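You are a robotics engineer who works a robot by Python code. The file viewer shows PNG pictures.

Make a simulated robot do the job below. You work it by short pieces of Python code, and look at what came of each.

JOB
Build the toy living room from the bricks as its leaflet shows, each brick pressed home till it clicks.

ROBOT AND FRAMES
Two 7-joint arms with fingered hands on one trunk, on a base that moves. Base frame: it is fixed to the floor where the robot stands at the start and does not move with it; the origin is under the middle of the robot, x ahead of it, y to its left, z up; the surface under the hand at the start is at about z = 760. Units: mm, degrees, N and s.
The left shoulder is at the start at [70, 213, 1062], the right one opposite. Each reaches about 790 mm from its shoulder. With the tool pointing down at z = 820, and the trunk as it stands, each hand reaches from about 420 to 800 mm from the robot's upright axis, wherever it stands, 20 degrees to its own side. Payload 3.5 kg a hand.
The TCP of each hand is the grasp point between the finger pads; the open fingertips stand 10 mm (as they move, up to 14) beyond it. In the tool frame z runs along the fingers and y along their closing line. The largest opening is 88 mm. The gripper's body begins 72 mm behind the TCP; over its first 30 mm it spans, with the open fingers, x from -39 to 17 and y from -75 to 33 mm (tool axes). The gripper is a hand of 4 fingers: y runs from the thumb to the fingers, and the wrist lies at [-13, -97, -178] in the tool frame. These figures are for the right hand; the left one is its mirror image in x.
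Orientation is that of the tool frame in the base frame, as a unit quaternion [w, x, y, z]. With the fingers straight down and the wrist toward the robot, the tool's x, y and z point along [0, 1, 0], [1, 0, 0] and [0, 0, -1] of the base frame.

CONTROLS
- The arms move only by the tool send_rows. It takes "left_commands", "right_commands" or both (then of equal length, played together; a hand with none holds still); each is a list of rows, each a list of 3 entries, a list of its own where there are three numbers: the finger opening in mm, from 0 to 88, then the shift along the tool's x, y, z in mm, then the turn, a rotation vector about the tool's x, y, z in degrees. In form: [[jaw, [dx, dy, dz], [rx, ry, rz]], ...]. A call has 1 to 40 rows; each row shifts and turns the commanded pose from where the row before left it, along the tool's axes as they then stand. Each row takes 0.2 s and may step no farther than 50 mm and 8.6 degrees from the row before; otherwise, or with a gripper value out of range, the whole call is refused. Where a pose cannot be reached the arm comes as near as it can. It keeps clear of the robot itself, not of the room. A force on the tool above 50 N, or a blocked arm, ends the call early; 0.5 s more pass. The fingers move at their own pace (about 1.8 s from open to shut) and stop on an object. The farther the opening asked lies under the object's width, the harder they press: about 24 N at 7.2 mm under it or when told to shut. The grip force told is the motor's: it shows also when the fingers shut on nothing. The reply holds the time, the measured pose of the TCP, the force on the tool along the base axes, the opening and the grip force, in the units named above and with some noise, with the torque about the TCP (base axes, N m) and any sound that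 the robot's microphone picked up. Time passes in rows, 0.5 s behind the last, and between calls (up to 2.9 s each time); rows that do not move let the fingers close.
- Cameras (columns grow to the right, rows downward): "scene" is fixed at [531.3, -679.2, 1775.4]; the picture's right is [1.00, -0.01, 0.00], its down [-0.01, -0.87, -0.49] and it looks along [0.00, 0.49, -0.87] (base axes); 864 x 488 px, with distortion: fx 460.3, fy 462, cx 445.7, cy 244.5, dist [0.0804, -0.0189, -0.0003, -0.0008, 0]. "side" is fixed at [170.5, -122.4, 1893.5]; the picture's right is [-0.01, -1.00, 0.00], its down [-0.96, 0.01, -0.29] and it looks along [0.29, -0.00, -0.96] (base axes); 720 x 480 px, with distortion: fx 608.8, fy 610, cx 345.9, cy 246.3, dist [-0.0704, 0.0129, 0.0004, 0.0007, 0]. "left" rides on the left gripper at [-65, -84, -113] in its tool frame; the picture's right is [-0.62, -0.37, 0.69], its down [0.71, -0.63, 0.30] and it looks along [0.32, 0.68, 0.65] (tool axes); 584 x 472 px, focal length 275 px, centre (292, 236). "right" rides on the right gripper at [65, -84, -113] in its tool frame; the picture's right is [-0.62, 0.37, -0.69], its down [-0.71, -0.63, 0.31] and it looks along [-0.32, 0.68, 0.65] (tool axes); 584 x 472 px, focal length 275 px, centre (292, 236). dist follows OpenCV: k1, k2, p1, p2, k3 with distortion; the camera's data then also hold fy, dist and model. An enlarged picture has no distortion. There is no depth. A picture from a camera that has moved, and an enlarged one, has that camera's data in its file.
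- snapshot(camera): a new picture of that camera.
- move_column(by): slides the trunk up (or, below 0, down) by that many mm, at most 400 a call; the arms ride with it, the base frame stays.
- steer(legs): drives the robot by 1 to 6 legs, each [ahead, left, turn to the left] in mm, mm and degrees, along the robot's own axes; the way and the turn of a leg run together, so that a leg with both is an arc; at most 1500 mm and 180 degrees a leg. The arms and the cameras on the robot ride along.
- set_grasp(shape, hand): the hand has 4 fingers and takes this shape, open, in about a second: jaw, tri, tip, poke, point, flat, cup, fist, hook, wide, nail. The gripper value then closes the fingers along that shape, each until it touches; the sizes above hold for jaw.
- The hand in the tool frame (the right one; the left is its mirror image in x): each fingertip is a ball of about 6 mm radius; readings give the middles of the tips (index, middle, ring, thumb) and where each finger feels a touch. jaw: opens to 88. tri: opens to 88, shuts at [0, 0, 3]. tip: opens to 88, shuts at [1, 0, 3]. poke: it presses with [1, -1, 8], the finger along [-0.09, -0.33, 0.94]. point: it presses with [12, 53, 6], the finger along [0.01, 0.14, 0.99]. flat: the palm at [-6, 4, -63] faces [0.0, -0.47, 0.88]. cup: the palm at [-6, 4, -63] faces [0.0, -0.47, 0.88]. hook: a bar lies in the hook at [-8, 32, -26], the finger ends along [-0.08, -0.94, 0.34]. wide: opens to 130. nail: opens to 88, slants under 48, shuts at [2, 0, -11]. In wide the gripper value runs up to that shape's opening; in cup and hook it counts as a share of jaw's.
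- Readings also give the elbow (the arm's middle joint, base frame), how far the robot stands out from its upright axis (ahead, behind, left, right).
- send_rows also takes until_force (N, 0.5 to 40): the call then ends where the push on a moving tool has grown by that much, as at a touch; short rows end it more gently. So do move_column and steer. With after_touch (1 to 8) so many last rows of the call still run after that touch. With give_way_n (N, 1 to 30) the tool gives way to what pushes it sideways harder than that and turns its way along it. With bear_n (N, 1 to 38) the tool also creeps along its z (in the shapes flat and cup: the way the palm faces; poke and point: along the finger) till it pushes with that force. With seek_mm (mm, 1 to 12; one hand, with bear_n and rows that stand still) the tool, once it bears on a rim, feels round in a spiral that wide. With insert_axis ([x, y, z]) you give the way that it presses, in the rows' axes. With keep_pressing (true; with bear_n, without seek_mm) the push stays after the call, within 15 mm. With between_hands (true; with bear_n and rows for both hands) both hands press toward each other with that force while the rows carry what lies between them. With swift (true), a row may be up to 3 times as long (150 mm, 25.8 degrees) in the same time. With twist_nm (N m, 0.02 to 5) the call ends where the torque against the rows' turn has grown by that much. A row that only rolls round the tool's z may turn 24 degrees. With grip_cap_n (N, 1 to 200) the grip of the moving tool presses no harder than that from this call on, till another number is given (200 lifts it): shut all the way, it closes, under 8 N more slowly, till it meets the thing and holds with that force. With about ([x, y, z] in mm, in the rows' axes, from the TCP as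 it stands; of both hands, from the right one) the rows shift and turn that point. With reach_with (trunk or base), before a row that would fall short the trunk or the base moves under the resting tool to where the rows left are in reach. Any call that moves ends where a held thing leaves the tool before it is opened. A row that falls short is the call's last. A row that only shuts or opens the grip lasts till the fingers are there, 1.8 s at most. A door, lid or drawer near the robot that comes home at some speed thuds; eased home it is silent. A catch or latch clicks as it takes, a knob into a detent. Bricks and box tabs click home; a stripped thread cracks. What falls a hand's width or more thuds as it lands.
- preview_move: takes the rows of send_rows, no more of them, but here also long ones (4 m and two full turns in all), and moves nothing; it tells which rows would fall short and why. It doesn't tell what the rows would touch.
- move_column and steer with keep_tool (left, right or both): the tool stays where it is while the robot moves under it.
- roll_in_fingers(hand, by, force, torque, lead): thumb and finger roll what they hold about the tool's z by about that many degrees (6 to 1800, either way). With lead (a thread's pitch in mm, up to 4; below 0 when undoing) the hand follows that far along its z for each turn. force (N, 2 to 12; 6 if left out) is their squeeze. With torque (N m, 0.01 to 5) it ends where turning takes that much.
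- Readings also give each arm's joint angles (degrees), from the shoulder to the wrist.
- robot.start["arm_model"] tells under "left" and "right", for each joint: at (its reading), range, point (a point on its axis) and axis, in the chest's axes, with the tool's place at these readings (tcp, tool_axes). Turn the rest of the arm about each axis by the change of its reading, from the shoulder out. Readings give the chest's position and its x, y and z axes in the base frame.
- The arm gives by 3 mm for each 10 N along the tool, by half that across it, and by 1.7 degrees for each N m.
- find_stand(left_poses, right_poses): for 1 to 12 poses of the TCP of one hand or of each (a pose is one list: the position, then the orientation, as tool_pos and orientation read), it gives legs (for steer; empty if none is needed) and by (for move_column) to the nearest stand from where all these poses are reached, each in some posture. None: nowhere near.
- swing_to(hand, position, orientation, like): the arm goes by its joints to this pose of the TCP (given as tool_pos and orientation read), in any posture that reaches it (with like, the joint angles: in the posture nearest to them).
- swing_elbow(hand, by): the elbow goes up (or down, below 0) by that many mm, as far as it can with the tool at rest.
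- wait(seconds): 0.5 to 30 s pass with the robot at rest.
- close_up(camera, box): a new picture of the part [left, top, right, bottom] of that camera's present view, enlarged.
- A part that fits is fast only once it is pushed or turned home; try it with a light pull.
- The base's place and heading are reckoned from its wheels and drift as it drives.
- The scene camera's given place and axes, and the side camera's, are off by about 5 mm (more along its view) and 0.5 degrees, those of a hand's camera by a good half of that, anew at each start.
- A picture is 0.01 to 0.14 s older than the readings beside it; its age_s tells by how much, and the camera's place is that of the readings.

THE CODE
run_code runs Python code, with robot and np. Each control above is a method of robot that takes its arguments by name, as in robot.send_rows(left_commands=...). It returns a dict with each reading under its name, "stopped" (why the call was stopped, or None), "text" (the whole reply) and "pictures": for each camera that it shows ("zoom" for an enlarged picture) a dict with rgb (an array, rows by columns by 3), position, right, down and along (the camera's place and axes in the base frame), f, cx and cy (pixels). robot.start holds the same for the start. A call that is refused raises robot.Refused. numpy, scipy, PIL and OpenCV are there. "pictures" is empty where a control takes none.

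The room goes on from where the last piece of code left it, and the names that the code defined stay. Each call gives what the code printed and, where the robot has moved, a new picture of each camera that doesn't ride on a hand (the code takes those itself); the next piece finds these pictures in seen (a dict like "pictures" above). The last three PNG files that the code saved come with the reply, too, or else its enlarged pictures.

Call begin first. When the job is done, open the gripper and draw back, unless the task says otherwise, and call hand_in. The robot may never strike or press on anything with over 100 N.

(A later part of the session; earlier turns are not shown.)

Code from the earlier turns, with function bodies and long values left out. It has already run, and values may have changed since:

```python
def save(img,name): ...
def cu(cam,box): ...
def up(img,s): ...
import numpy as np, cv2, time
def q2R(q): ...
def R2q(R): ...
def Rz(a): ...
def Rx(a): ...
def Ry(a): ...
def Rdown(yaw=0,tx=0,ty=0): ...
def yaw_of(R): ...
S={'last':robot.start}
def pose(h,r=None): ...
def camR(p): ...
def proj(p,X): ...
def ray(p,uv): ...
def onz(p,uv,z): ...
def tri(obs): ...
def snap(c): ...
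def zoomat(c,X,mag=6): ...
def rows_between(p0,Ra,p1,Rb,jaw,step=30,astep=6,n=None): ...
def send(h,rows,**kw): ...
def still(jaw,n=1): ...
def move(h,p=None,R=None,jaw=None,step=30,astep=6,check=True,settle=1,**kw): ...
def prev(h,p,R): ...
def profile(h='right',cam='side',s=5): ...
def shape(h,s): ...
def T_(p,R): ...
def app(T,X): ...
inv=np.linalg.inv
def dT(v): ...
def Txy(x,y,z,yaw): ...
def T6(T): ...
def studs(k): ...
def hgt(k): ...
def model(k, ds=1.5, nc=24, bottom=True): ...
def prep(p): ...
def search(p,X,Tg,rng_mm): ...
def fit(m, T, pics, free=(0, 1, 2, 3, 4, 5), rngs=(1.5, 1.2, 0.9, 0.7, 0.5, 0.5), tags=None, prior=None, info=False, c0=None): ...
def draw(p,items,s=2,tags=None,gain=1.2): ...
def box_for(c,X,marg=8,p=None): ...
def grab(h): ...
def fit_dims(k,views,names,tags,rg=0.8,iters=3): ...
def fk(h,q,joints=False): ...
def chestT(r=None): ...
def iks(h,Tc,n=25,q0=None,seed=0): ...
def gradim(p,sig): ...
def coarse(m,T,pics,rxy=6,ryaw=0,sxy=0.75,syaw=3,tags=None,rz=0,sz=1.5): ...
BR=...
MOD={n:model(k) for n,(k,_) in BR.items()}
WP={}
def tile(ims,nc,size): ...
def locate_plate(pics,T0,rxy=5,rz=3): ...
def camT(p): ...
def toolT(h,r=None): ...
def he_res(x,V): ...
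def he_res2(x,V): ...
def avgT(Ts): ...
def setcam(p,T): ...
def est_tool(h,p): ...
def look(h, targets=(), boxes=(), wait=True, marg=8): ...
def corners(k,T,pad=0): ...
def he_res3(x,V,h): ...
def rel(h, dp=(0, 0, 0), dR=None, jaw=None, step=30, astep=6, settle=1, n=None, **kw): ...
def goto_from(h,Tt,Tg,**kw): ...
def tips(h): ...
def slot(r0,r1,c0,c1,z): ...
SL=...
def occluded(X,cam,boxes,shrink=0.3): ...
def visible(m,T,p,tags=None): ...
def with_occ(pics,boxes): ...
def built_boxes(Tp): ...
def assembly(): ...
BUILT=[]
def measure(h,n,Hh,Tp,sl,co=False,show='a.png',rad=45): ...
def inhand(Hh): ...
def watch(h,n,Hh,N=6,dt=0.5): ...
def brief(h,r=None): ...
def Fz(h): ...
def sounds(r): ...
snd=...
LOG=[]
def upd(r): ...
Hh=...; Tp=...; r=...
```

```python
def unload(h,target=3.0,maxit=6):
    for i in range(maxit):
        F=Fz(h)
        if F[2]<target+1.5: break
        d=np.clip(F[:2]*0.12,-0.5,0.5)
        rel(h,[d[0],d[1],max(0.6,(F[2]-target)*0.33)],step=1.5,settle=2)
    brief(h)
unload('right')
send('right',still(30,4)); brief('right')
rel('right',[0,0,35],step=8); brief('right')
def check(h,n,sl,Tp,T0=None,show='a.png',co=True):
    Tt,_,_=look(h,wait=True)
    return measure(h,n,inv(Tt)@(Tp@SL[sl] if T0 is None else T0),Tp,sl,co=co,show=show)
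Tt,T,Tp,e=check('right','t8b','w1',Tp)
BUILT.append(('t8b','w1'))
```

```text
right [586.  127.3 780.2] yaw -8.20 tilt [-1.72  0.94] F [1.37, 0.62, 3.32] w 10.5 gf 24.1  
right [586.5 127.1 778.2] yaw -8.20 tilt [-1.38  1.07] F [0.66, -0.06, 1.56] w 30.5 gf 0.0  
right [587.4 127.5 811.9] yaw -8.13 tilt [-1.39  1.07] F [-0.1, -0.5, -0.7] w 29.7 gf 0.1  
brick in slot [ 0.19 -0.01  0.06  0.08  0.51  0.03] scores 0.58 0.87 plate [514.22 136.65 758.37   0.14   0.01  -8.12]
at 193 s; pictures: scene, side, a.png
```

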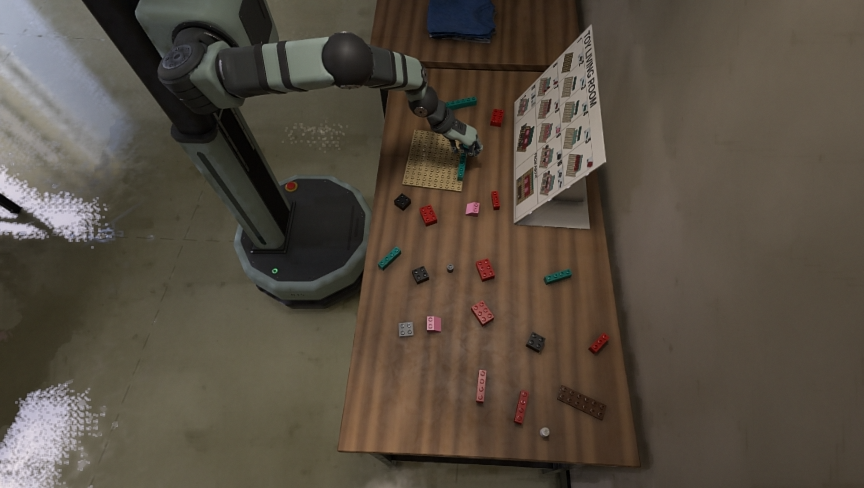

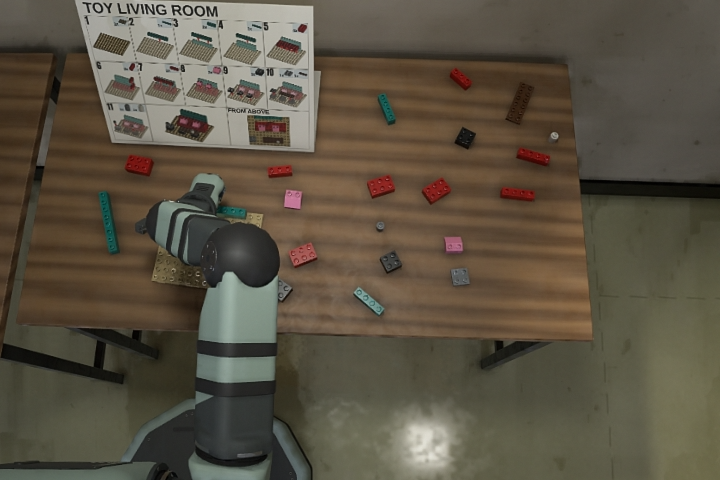

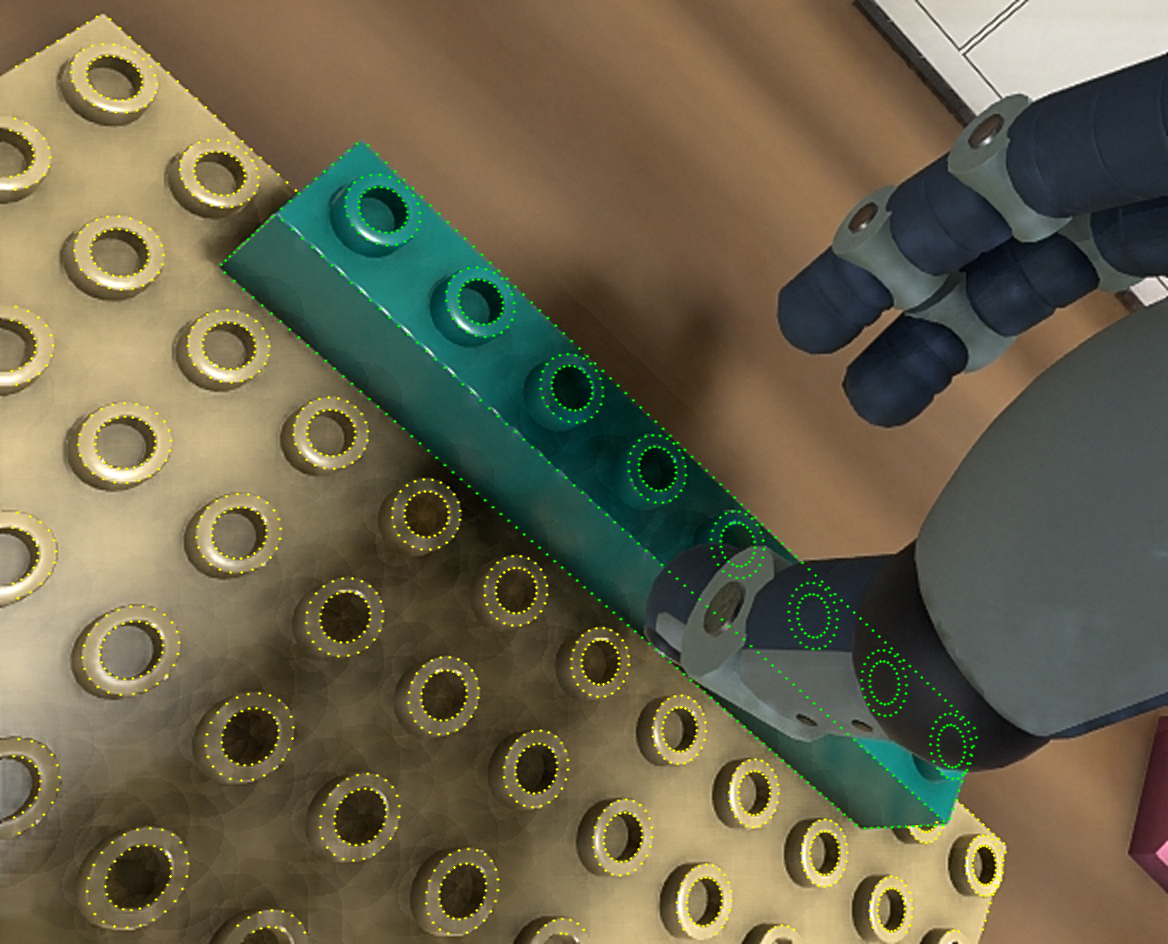

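```python
lib9=r'''
ZT=759.3
OFF=np.array([-3.0,-4.0])   # survey -> present odometry
def sounds(r): return [l for l in r['text'].split('\n') if l.startswith('heard')]
def locate(h,n,T0,rxy=8,ryaw=4,show='a.png',pad=14):
    k=BR[n][0]; rnd=k[2]=='round'
    Tt,p,zs=look(h,[corners(k,T0,pad)])
    T,s0=coarse(MOD[n],T0,zs,rxy=rxy,sxy=0.75,ryaw=0 if rnd else ryaw,syaw=2)
    T,s=fit(MOD[n],T,zs,free=(0,1) if rnd else (0,1,2,5)); print(n,'at',T6(T),'scores %.2f %.2f'%(s0,s))
    if show: save(draw(zs[0],[(MOD[n],T)],2,gain=1.5),show)
    return Tt,T,s
def guess(n):
    T=WP[n].copy(); T[:2,3]+=OFF; T[2,3]=ZT; return T
def gripT(n,dyaw=0,hz=16,tx=0,dx=0,dy=0):
    # tool pose in the brick's frame
    return T_(Rz(dyaw)@np.array([dy,dx,hz]),Rdown(dyaw,tx))
def travel(h,p,R,z=875,jaw=None):
    p0,Ra=pose(h); p=np.array(p,float)
    if p0[2]<z-5: move(h,[p0[0],p0[1],z],None,step=20)
    move(h,[p[0],p[1],max(z,p[2])],R,jaw=jaw,step=40,astep=7)
    if p[2]<z: move(h,p,R,step=20)
def approach(h,n,Gp,opening,T0=None,hover=50,z=875):
    T0=guess(n) if T0 is None else T0; tg=T0@Gp
    travel(h,tg[:3,3]+[0,0,hover],tg[:3,:3],z=z,jaw=opening)
    Tt,T,s=locate(h,n,T0); assert s>0.4,s
    return Tt,T
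def descend(h,n,Gp,Tt,T,mid=22):
    tg=T@Gp; t1=tg.copy(); t1[2,3]+=mid
    goto_from(h,Tt,t1,step=10,settle=2)
    Tt,T,s=locate(h,n,T,rxy=3,ryaw=2); assert s>0.35,s
    r=goto_from(h,Tt,T@Gp,step=4,settle=0,until_force=4); brief(h)
    Tt,T,s=locate(h,n,T,rxy=3,ryaw=2); print('grip error (brick frame)',(inv(T)@Tt)[:3,3]-Gp[:3,3])
    return Tt,T
def held(h,n,Hh,show='a.png',rxy=3,ryaw=8,rz=1.5):
    k=BR[n][0]; rnd=k[2]=='round'
    Tt,p,zs=look(h,[lambda Tt:corners(k,Tt@Hh,10)])
    T,_=coarse(MOD[n],Tt@Hh,zs,rxy=rxy,sxy=0.5,ryaw=0 if rnd else ryaw,syaw=1,rz=rz,sz=0.75)
    T,s=fit(MOD[n],T,zs,free=(0,1,2,3,4) if rnd else range(6),rngs=(2,1.5,1.2,0.9,0.7,0.5,0.5)); print('held',T6(T),'score %.2f'%s,'tool in brick',(inv(T)@Tt)[:3,3])
    if show: save(draw(zs[0],[(MOD[n],T)],2,gain=1.5),show)
    return inv(Tt)@T
def grasp(h,n,Tt,T,width,cap=9,lift=30):
    send(h,still(max(0,width-12),8),grip_cap_n=cap); brief(h); tips(h)
    Hh=held(h,n,inv(Tt)@T,show=None)
    rel(h,[0,0,lift],step=6); brief(h)
    return held(h,n,Hh)
def hover(h,n,Hh,Tp,sl,zs=(30,9),level=True,off=(0,0),z=880):
    tg=Tp@SL[sl]@T_([off[0],off[1],zs[0]],np.eye(3))@inv(Hh)
    travel(h,tg[:3,3],tg[:3,:3],z=z)
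    Tt,T,Tp,e=measure(h,n,Hh,Tp,sl,co=True); Hh=inv(Tt)@T
    for zz in zs[1:]:
        goto_from(h,Tt,Tp@SL[sl]@T_([off[0],off[1],zz],np.eye(3))@inv(Hh),step=4,settle=0,until_force=3); brief(h)
        Tt,T,Tp,e=measure(h,n,Hh,Tp,sl,co=True); Hh=inv(Tt)@T
    return Tt,Hh,Tp,e
def touch(h,n,Hh,Tp,sl,Tt,e,f=2.0):
    d=Tp[:3,:3]@np.array([-e[0],-e[1],0])
    rel(h,d+[0,0,-0.5],settle=1)
    rel(h,[0,0,-(e[2]-0.5)],step=0.5,until_force=f,settle=0); brief(h)
    Tt,T,Tp,e=measure(h,n,Hh,Tp,sl,co=True)
    return Tt,inv(Tt)@T,Tp,e
def press(h,n,Hh,Tp,sl,fmax=26,cap=20,dz=1.3,N=16,jaw=0):
    n0=len(LOG)
    for i in range(N):
        F=Fz(h); d=np.clip(F[:2]*0.15,-0.4,0.4)
        rel(h,[d[0],d[1],-dz],step=0.7,jaw=jaw,settle=2,grip_cap_n=min(cap,max(10,F[2]*1.3+5))); brief(h)
        Tt,T,Tp,e=measure(h,n,Hh,Tp,sl,co=True); Hh=inv(Tt)@T
        if len(LOG)>n0 or Fz(h)[2]>fmax: break
        if np.abs(e[:2]).max()>1.5 or np.abs(e[3:5]).max()>6: print('off!'); break
    return Tt,Hh,Tp,e,len(LOG)>n0
'''
open('lib9.py','w').write(lib9); exec(lib9)
n='t4a'; Gp=gripT(n,0,16)
Tt,T=approach('right',n,Gp,34); print('offset',T[:2,3]-WP[n][:2,3],S['last']['right_joint angles'])
# fixed cameras against the plate
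for c in ('side','scene'):
    z=zoomat(c,Tp[:3,3],4); A=assembly(); with_occ([z],built_boxes(Tp))
    best=None
    Tq,s0=coarse(A,Tp,[z],rxy=22,sxy=1,ryaw=1,syaw=1,tags=[2,3,4]); Tq,s=fit(A,Tq,[z],free=(0,1,5)); print(c,T6(Tq),s0,s); save(draw(z,[(A,Tq)],2),c+'.png')
```

```text
t4a at [ 400.81 -172.19  759.02    0.      0.    -42.06] scores 0.51 0.74
offset [-1.82 -3.04] [132.5, 57.9, 13.0, 126.2, 49.6, 40.4, 5.6]
side [516.2  141.06 758.37   0.14   0.01  -7.98] 0.7786719114141744 0.7447936818380497
scene [512.02 152.41 758.37   0.14   0.01  -8.59] 0.7722646525366426 0.35663158777854775
at 199 s; pictures: scene, side, a.png, side.png, scene.png
```

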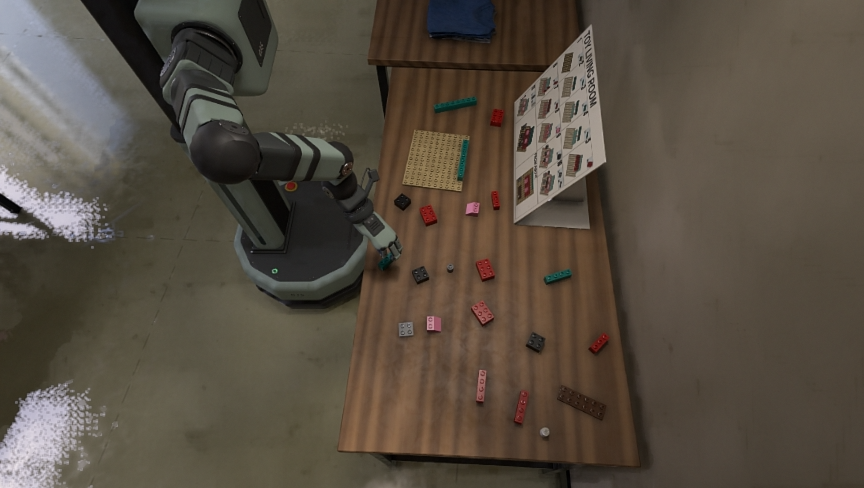

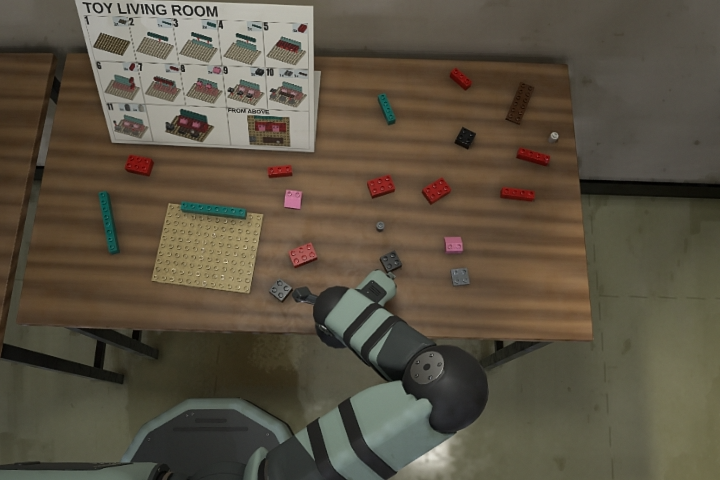

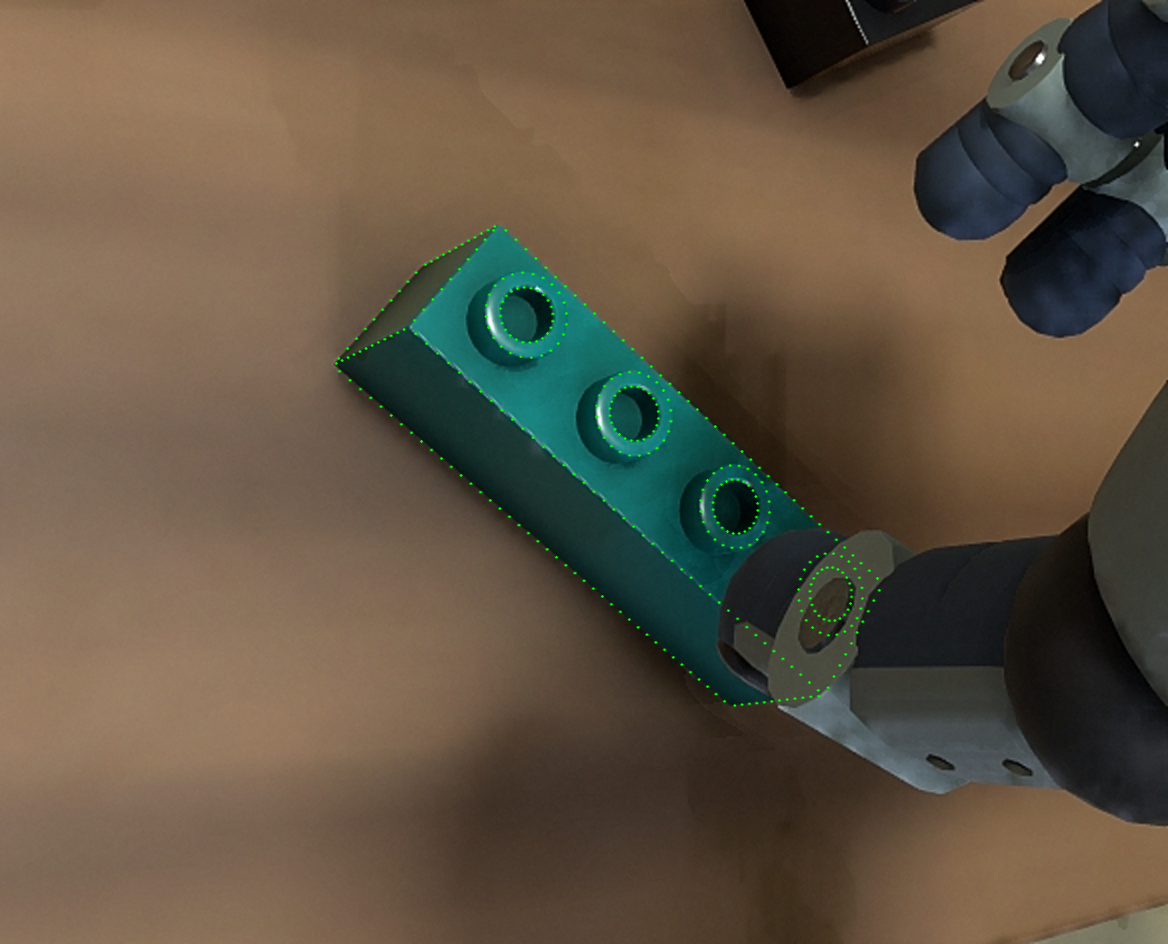

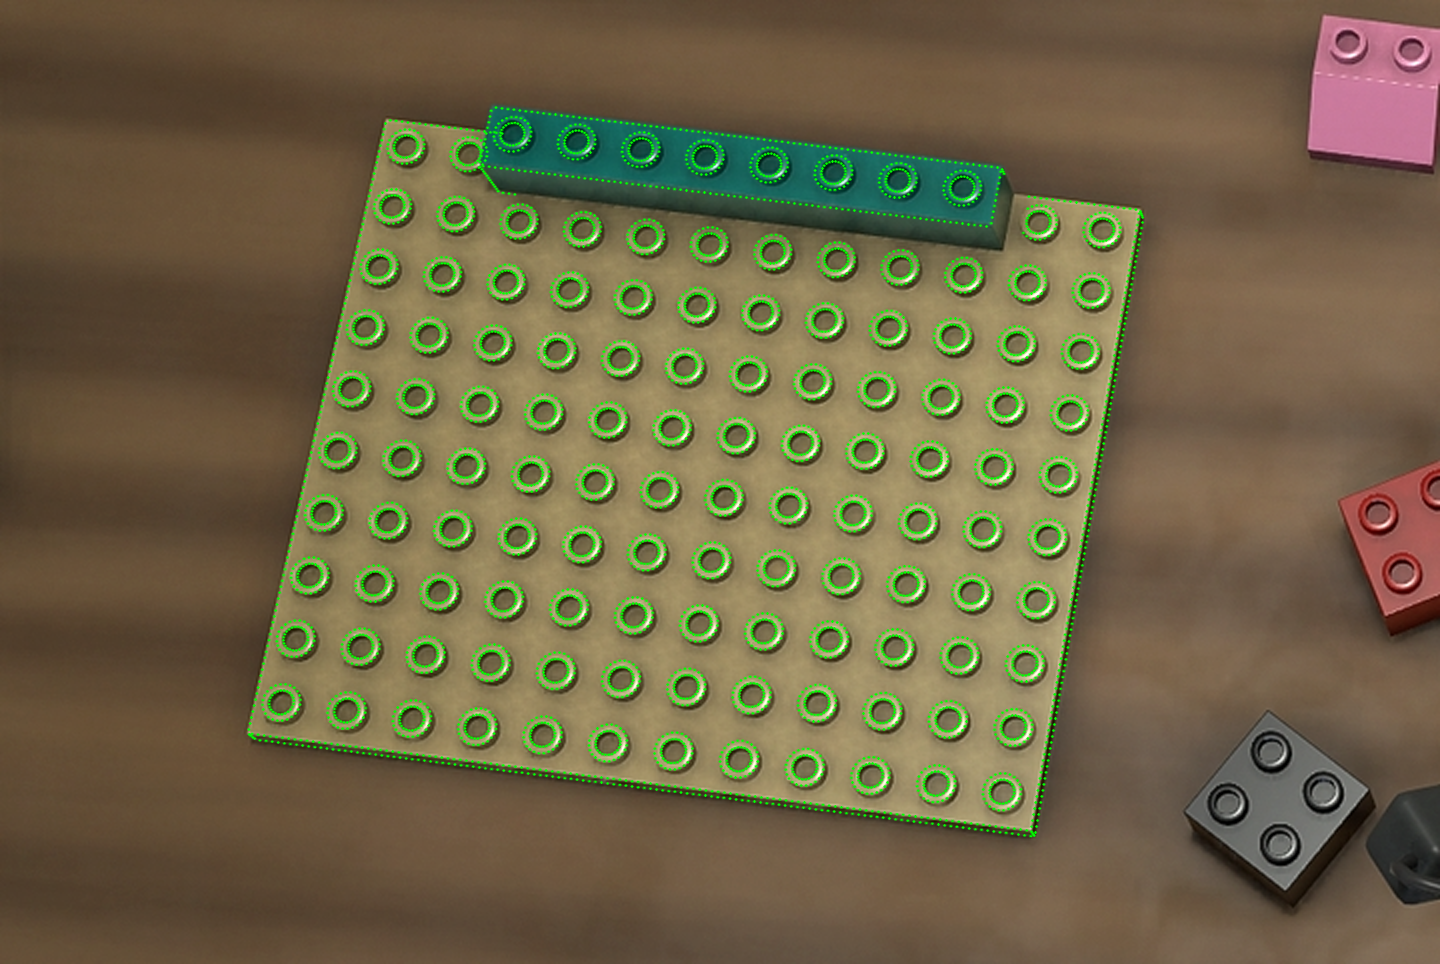

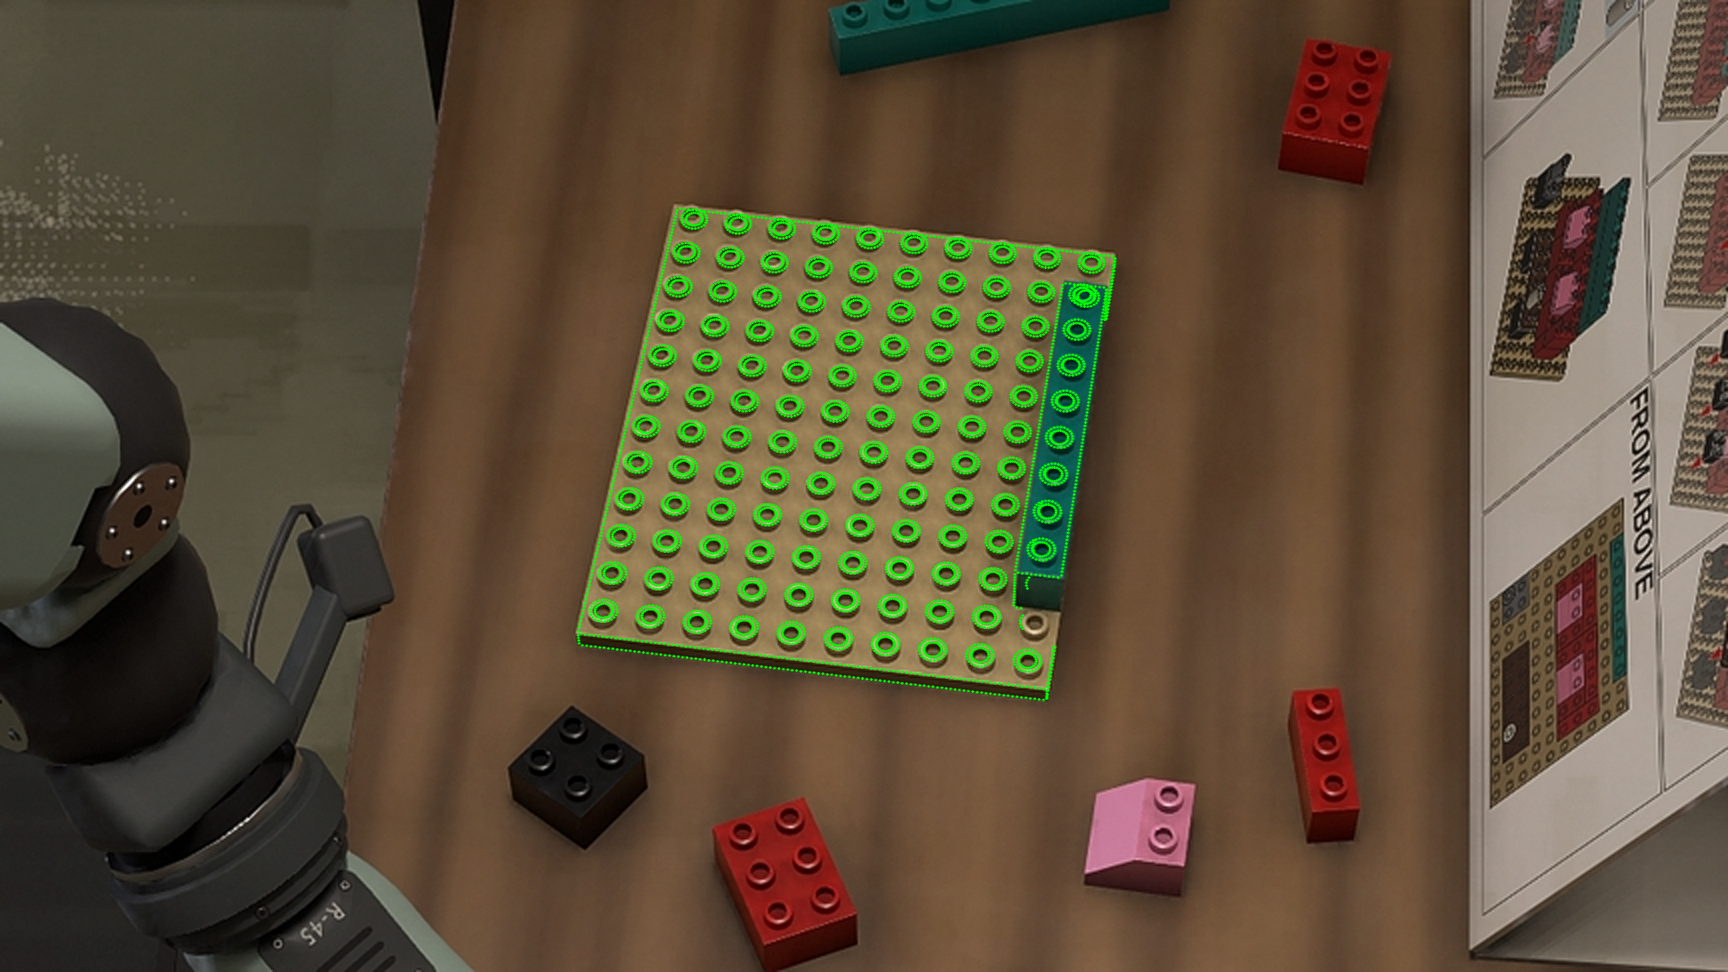

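```python
OFF=np.array([-2.0,-3.5])
z=zoomat('side',[560,335,770],5); T8,_=coarse(MOD['t8a'],Txy(562,338,760,-80),[z],rxy=8,sxy=1,ryaw=15); WP['t8a'],s=fit(MOD['t8a'],T8,[z],free=(0,1,5)); print(T6(WP['t8a']),s)
Tt,T=descend('right',n,Gp,Tt,T)
Hh=grasp('right',n,Tt,T,16,cap=8)
Tt,Hh,Tp,e=hover('right',n,Hh,Tp,'w2l')
```

```text
[568.34 339.78 760.     0.     0.   -74.5 ] 0.8618296765717548
t4a at [ 400.59 -172.03  758.9     0.      0.    -42.16] scores 0.43 0.69
right [ 400.8 -171.8  774.6] yaw -42.25 tilt [ 0.05 -0.1 ] F [0.9, 0.4, -0.1] w 33.4 gf 0.0  
t4a at [ 400.47 -172.3   758.52    0.      0.    -41.97] scores 0.43 0.65
grip error (brick frame) [ 0.95  0.84 -0.21]
right [ 400.9 -171.8  774.8] yaw -42.25 tilt [0. 0.] F [0.14, 0.13, 0.11] w 11.7 gf 8.2  
  tips [[7.0, 10.8, 3.3], [-7.2, 10.4, 3.0], [-21.1, -4.0, -55.3], [-0.1, -11.6, 1.7]] ['right_touch: [[6.6, 7.1, 2.5], [-6.5, 7.2, 2.5], -, [0.0, -7.8, 2.6]]']
held [ 401.03 -172.28  759.26    0.11    0.94  -41.46] score 0.59 tool in brick [ 0.3   0.47 15.06]
right [ 401.8 -172.3  804.5] yaw -42.25 tilt [0. 0.] F [-0.4, -0.4, -0.2] w 11.7 gf 8.4  
held [ 400.61 -171.85  788.46   -0.51   -0.15  -43.6 ] score 0.60 tool in brick [ 0.75  0.38 15.3 ]
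brick in slot [ 0.01 -2.36 29.73  0.29  1.15  0.57] scores 0.55 0.77 plate [514.21 136.59 759.3    0.04  -0.1   -8.11]
right [590.6 160.7 807.4] yaw -7.70 tilt [-0.89 -0.02] F [0.9, -0.1, -0.4] w 11.0 gf 8.0  
brick in slot [-0.58  1.78  7.7  -0.19  0.28  0.07] scores 0.55 0.81 plate [514.05 136.24 759.2    0.03  -0.04  -8.08]
at 216 s; pictures: scene, side, a.png
```

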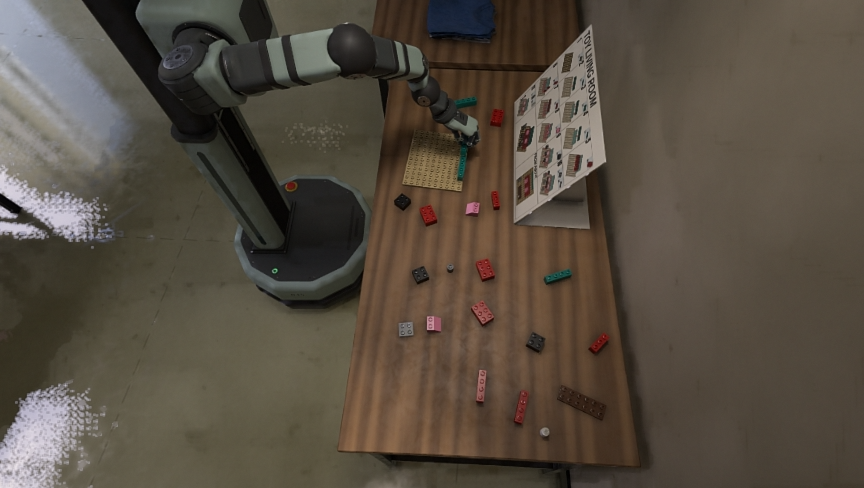

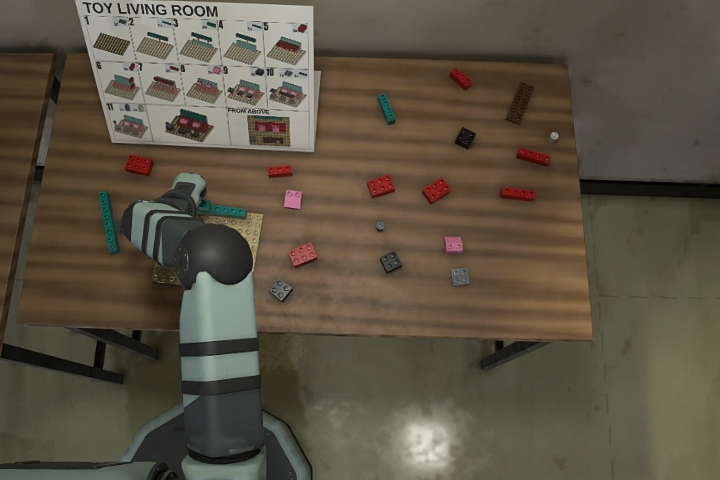

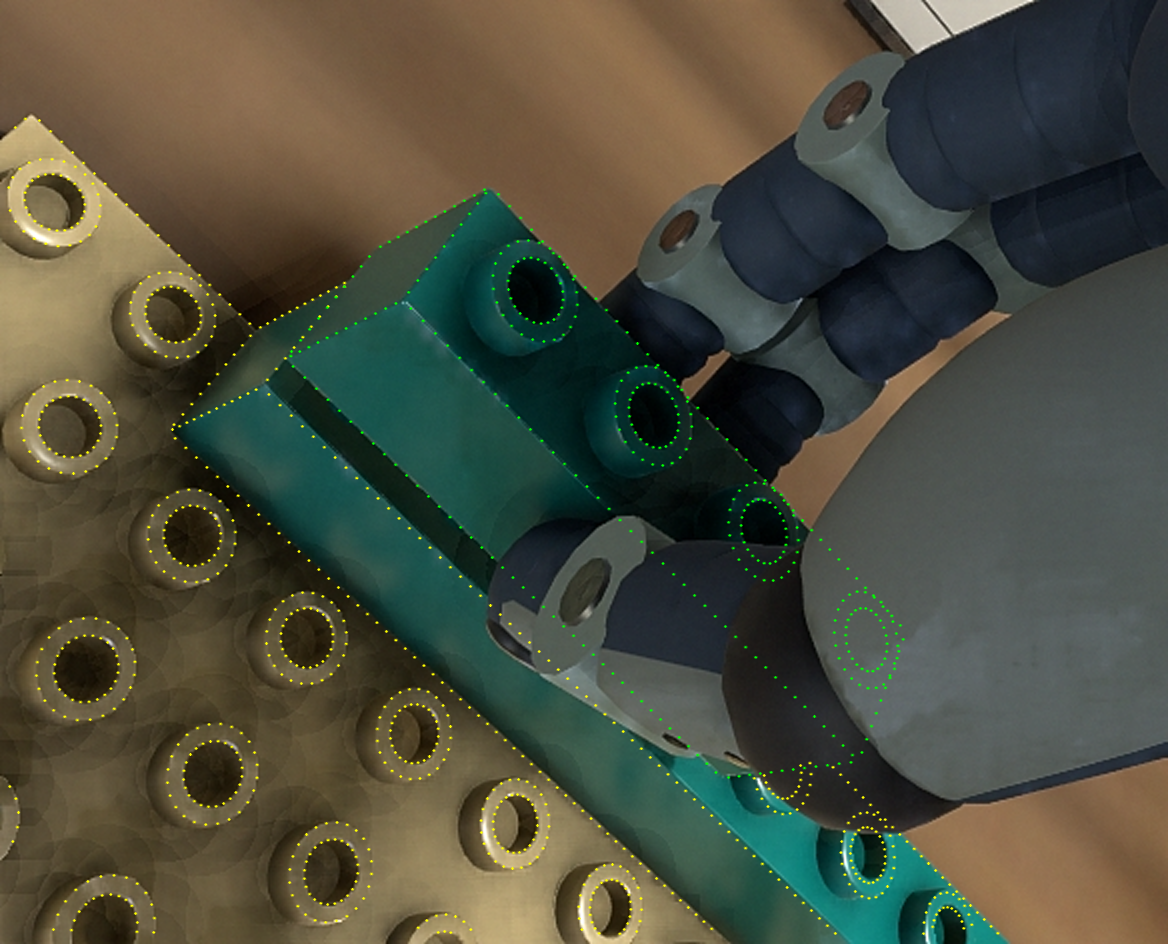

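```python
def trim(h,n,Hh,Tp,sl,Tt,e,z=6.5,tol=0.6,N=6,gain=0.7,off=(0,0),rot=True):
    for i in range(N):
        ex=e[:2]-np.array(off)
        if np.abs(ex).max()<tol and abs(e[2]-z)<1.0 and (not rot or abs(e[5])<1.5): break
        d=Tp[:3,:3]@np.array([-ex[0],-ex[1],z-e[2]])*gain
        rel(h,d,Rz(-e[5]*0.6) if rot and abs(e[5])>1.0 else None,settle=2)
        Tt,T,Tp,e=measure(h,n,Hh,Tp,sl,co=True); Hh=inv(Tt)@T
    return Tt,Hh,Tp,e
def touch(h,n,Hh,Tp,sl,Tt,e,f=2.0):
    rel(h,[0,0,-(e[2]-1.0)],step=0.5,until_force=f,settle=0); brief(h)
    Tt,T,Tp,e=measure(h,n,Hh,Tp,sl,co=True)
    return Tt,inv(Tt)@T,Tp,e
sl='w2l'
Tt,Hh,Tp,e=trim('right',n,Hh,Tp,sl,Tt,e)
Tt,Hh,Tp,e=touch('right',n,Hh,Tp,sl,Tt,e)
if np.abs(e[:2]).max()<0.8:
    Tt,Hh,Tp,e,ok=press('right',n,Hh,Tp,sl,fmax=18); print(ok)
```

```text
brick in slot [-0.52  0.74  7.08 -0.21  0.28  0.01] scores 0.56 0.80 plate [514.24 136.13 759.75   0.03  -0.09  -8.06]
brick in slot [ 0.66 -0.26  7.41 -0.2   0.21 -0.  ] scores 0.58 0.80 plate [513.15 135.86 759.13   0.02  -0.09  -8.02]
brick in slot [-0.24 -0.68  6.08 -2.62  0.47 -1.34] scores 0.57 0.81 plate [514.08 136.04 759.43   0.02  -0.07  -8.05]
brick in slot [-0.2  -0.11  6.07 -2.37  0.39 -0.19] scores 0.56 0.80 plate [514.5  135.48 759.79  -0.03  -0.01  -8.08]
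right [590.6 158.1 804.3] yaw -6.89 tilt [-0.74 -0.2 ] F [0.5, 0.1, 0.0] w 10.6 gf 7.8 STOP: stopped in row 10 (right hand): the force on the tool changed by as much as was asked; the 
brick in slot [ 0.44 -0.08  3.48 -0.15 -0.27 -0.13] scores 0.57 0.81 plate [513.5  136.76 759.9   -0.05  -0.05  -8.08]
right [590.7 158.1 803.9] yaw -6.89 tilt [-0.82 -0.11] F [-0.6, 0.45, 3.07] w 10.1 gf 9.9  
brick in slot [ 0.42 -0.1   3.36 -0.14  1.66 -0.12] scores 0.58 0.80 plate [513.57 136.71 759.88  -0.01  -0.07  -8.1 ]
right [590.8 158.1 803.9] yaw -6.89 tilt [-0.82 -0.11] F [-0.9, 0.52, 3.4] w 10.1 gf 9.3  
brick in slot [ 0.48 -0.09  3.3  -0.1   1.75 -0.22] scores 0.58 0.81 plate [513.59 136.7  759.87  -0.01  -0.05  -8.1 ]
right [591.2 158.9 803.6] yaw -6.89 tilt [-0.82 -0.11] F [-1.14, 0.19, 4.75] w 10.1 gf 9.8  
brick in slot [ 0.41 -0.08  3.19 -0.09  1.93 -0.15] scores 0.57 0.81 plate [514.26 136.74 760.29  -0.01  -0.01  -8.12]
right [591.5 159.  803.1] yaw -6.89 tilt [-1.06 -0.02] F [-0.52, 0.54, 6.02] w 10.4 gf 11.1  
brick in slot [ 0.38 -0.08  3.04 -0.2   1.96 -0.1 ] scores 0.59 0.80 plate [513.83 136.66 759.96   0.03  -0.05  -8.15]
right [590.8 158.9 801.2] yaw -6.89 tilt [-1.06 -0.02] F [0.37, 0.08, 6.98] w 11.2 gf 13.3  
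brick in slot [ 0.44 -0.11  2.97 -0.19  1.44 -0.04] scores 0.58 0.80 plate [513.42 135.93 758.96   0.03  -0.01  -8.11]
right [590.7 159.  801.1] yaw -6.97 tilt [-1.06 -0.02] F [-0.92, 0.38, 8.42] w 10.6 gf 13.9  
brick in slot [ 0.43 -0.09  2.93 -0.22  1.12 -0.01] scores 0.57 0.80 plate [513.37 135.96 758.94   0.03   0.01  -8.14]
right [590.2 159.  800.3] yaw -6.97 tilt [-1.06 -0.02] F [-0.48, 0.39, 8.9] w 10.1 gf 15.7  
brick in slot [ 0.45 -0.23  0.91 -1.79  0.76 -0.08] scores 0.55 0.80 plate [513.76 136.35 759.55   0.07   0.01  -8.1 ]
right [590.2 159.2 799.9] yaw -6.97 tilt [-1.06 -0.02] F [-0.5, 0.04, 9.49] w 9.4 gf 17.1  
brick in slot [ 0.29 -0.15  0.61 -1.22  1.23 -0.01] scores 0.55 0.80 plate [513.7  136.4  759.55   0.06   0.04  -8.12]
right [591.5 160.1 800.1] yaw -6.89 tilt [-1.06 -0.02] F [-0.68, 0.63, 9.53] w 10.9 gf 18.1  
brick in slot [ 0.33 -0.18  0.53 -1.19  1.3  -0.08] scores 0.54 0.80 plate [513.9  136.84 759.48   0.05   0.    -8.07]
  ** t=237.1 ['heard: click']
right [590.  159.3 797.8] yaw -6.90 tilt [-1.13  0.07] F [-0.88, 0.88, 12.67] w 11.0 gf 17.2  ['heard: click']
brick in slot [ 0.01 -0.07  0.24 -0.27  1.6  -0.1 ] scores 0.52 0.80 plate [513.31 136.21 759.2    0.    -0.03  -8.12]
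True
at 238 s; pictures: scene, side, a.png
```

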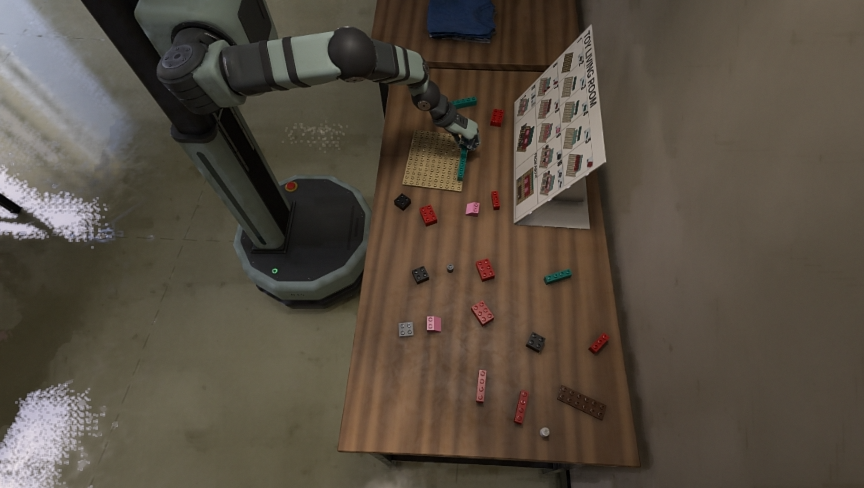

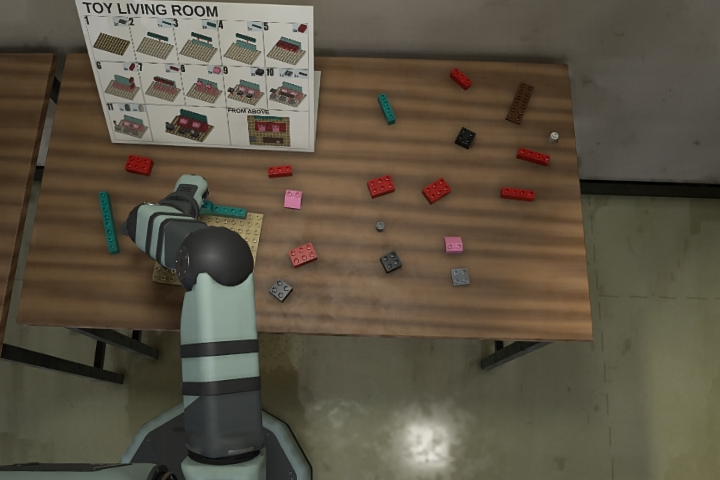

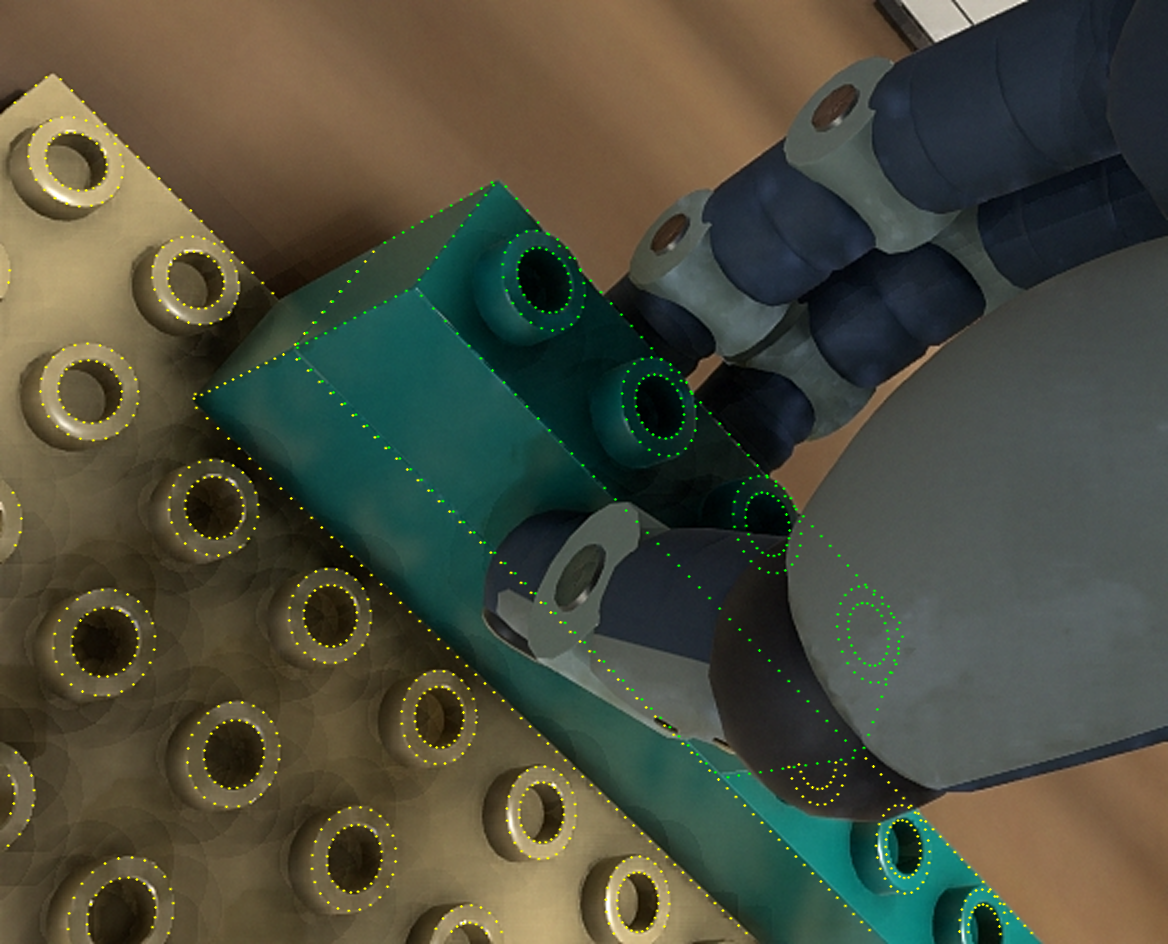

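```python
def release(h,n,sl,Tp,opening=30,up_=35):
    unload(h)
    send(h,still(opening,4)); brief(h)
    rel(h,[0,0,up_],step=8)
    return check(h,n,sl,Tp)
Tt,T,Tp,e=release('right',n,sl,Tp); BUILT.append((n,sl))
def chest_at(x,y,hd,z): return T_([x,y,z],Rz(hd))
def best_ik(h,Tw,stand,n=6):
    o=iks(h,inv(chest_at(*stand))@Tw,n,q0=[100,25,35,80,10,0,-30])
    o=[k for k in o if k[2][2]>-120]
    return o[0] if o else None
np.set_printoptions(precision=0)
for st in [(30,-130,40,1100),(30,-130,40,1060),(50,-150,45,1060)]:
  for nm,Tw in [('t4b end',guess('t4b')@gripT('t4b',90)),('t4b side',guess('t4b')@gripT('t4b',180)),('stage',T_([530,-120,775],Rdown(60)))]:
    o=best_ik('right',Tw,st); print(st,nm,None if o is None else (round(o[0]),o[1]))
np.set_printoptions(precision=2)
```

```text
right [590.6 157.8 799.1] yaw -6.97 tilt [-0.98 -0.1 ] F [0.41, 0.7, 3.75] w 10.9 gf 18.2  
right [589.7 159.5 797.6] yaw -6.89 tilt [-0.82 -0.11] F [0.5, 0.11, 0.87] w 30.1 gf 0.0  
brick in slot [-0.31  0.07  0.21  0.1   1.7   0.05] scores 0.56 0.81 plate [513.5  136.45 760.08  -0.01  -0.03  -8.11]
(30, -130, 40, 1100) t4b end (59, array([111.,  59.,  21.,  67.,  15.,  -4., -47.]))
(30, -130, 40, 1100) t4b side None
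(30, -130, 40, 1100) stage (17, array([145.,  85.,   7., 127.,  26.,  20., -85.]))
(30, -130, 40, 1060) t4b end (49, array([121.,  40., -19.,  71., -11.,  -7., -18.]))
(30, -130, 40, 1060) t4b side None
(30, -130, 40, 1060) stage (14, array([148.,  94.,  22., 130.,  47.,  18., -82.]))
(50, -150, 45, 1060) t4b end (42, array([128.,  42., -27.,  81., -12.,  -1., -18.]))
(50, -150, 45, 1060) t4b side None
(50, -150, 45, 1060) stage (8, array([140.,  29., -34., 136., -37.,  22., -67.]))
at 245 s; pictures: scene, side, a.png
```

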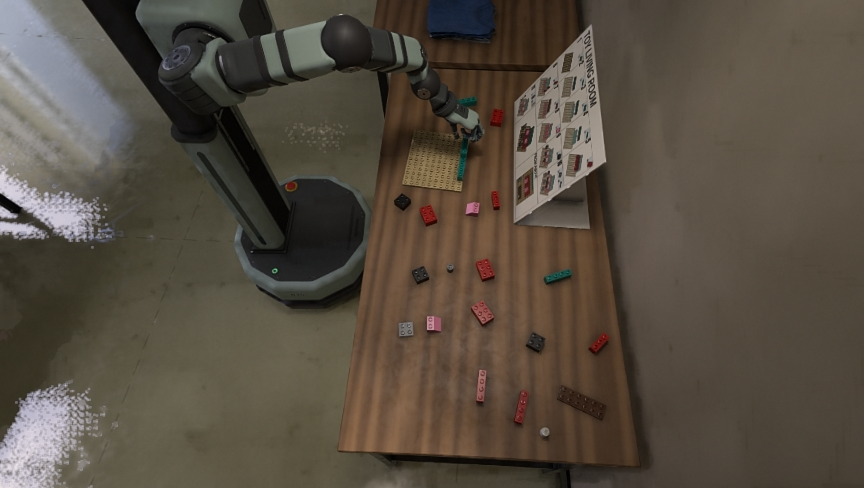

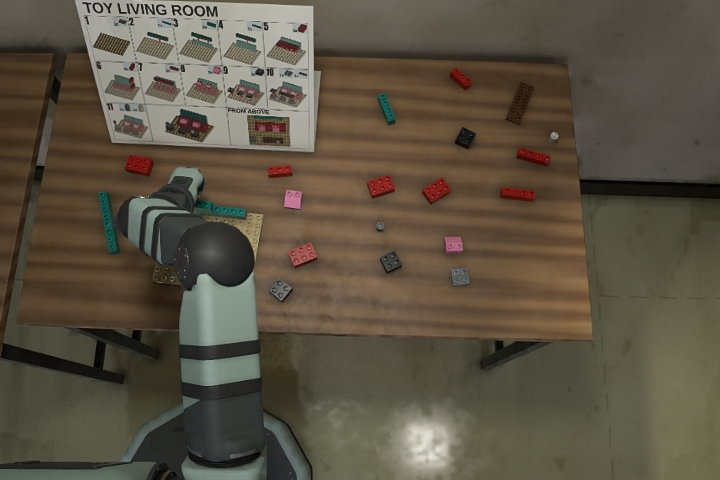

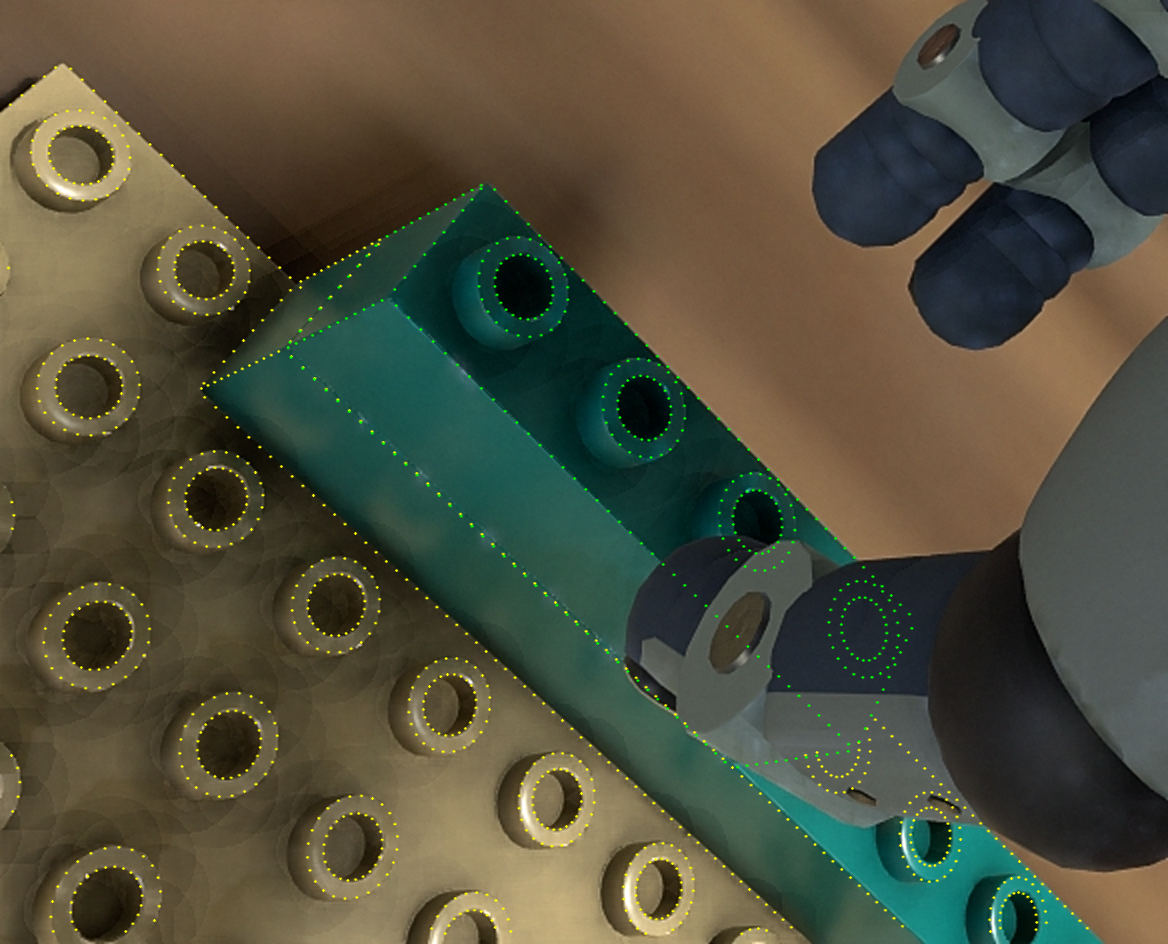

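```python
def base(): return np.array(S['last']['robot x, y, heading'],float)
def stand(x,y,hd,z=None,turn_first=False):
    bx,by,bh=base(); legs=[]
    if turn_first and abs(hd-bh)>1: legs.append([0,0,float(hd-bh)]); bh2=hd
    else: bh2=bh
    d=Rz(-bh2)@np.array([x-bx,y-by,0])
    if np.linalg.norm(d)>5: legs.append([float(d[0]),float(d[1]),0])
    if not turn_first and abs(hd-bh)>1: legs.append([0,0,float(hd-bh)])
    if legs:
        r=upd(robot.steer(legs=legs)); print('base',base(),r['stopped'])
    if z is not None:
        dz=z-S['last']['chest position'][2]
        if abs(dz)>5: r=upd(robot.move_column(by=float(dz))); print('chest',r['chest position'],r['stopped'])
def tuck(h='right',z=930,R=None):
    bx,by,bh=base(); p=Rz(bh)@np.array([490,-170,0])+[bx,by,z]
    travel(h,p,Rdown(bh) if R is None else R,z=z)
tuck()
stand(30,-130,40,1100); brief('right'); brief('left')
n='t4b'; Gp=gripT(n,90,16)
Tt,T=approach('right',n,Gp,84); print('offset',T[:2,3]-WP[n][:2,3],T6(T)[5]-T6(WP[n])[5],S['last']['right_joint angles'])
```

```text
base [  30.4 -118.2   40.6] None
chest [31.6, -115.2, 1100.3] None
right [511.4  71.1 889.5] yaw 40.61 tilt [-0.01  0.26] F [0.3, 0.8, -0.7] w 30.1 gf 0.1  
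left [ 102.8  446.5 1070.9] yaw 40.61 tilt [-0.06  0.15] F [0.0, 0.2, 0.3] w 87.7 gf 0.0  
t4b at [ 806.   -212.37  758.76    0.      0.    -71.14] scores 0.58 0.89
offset [-2.37  3.58] 0.43770712055844285 [127.3, 64.6, 15.3, 73.2, 22.7, -4.6, -52.5]
at 258 s; pictures: scene, side, a.png
```

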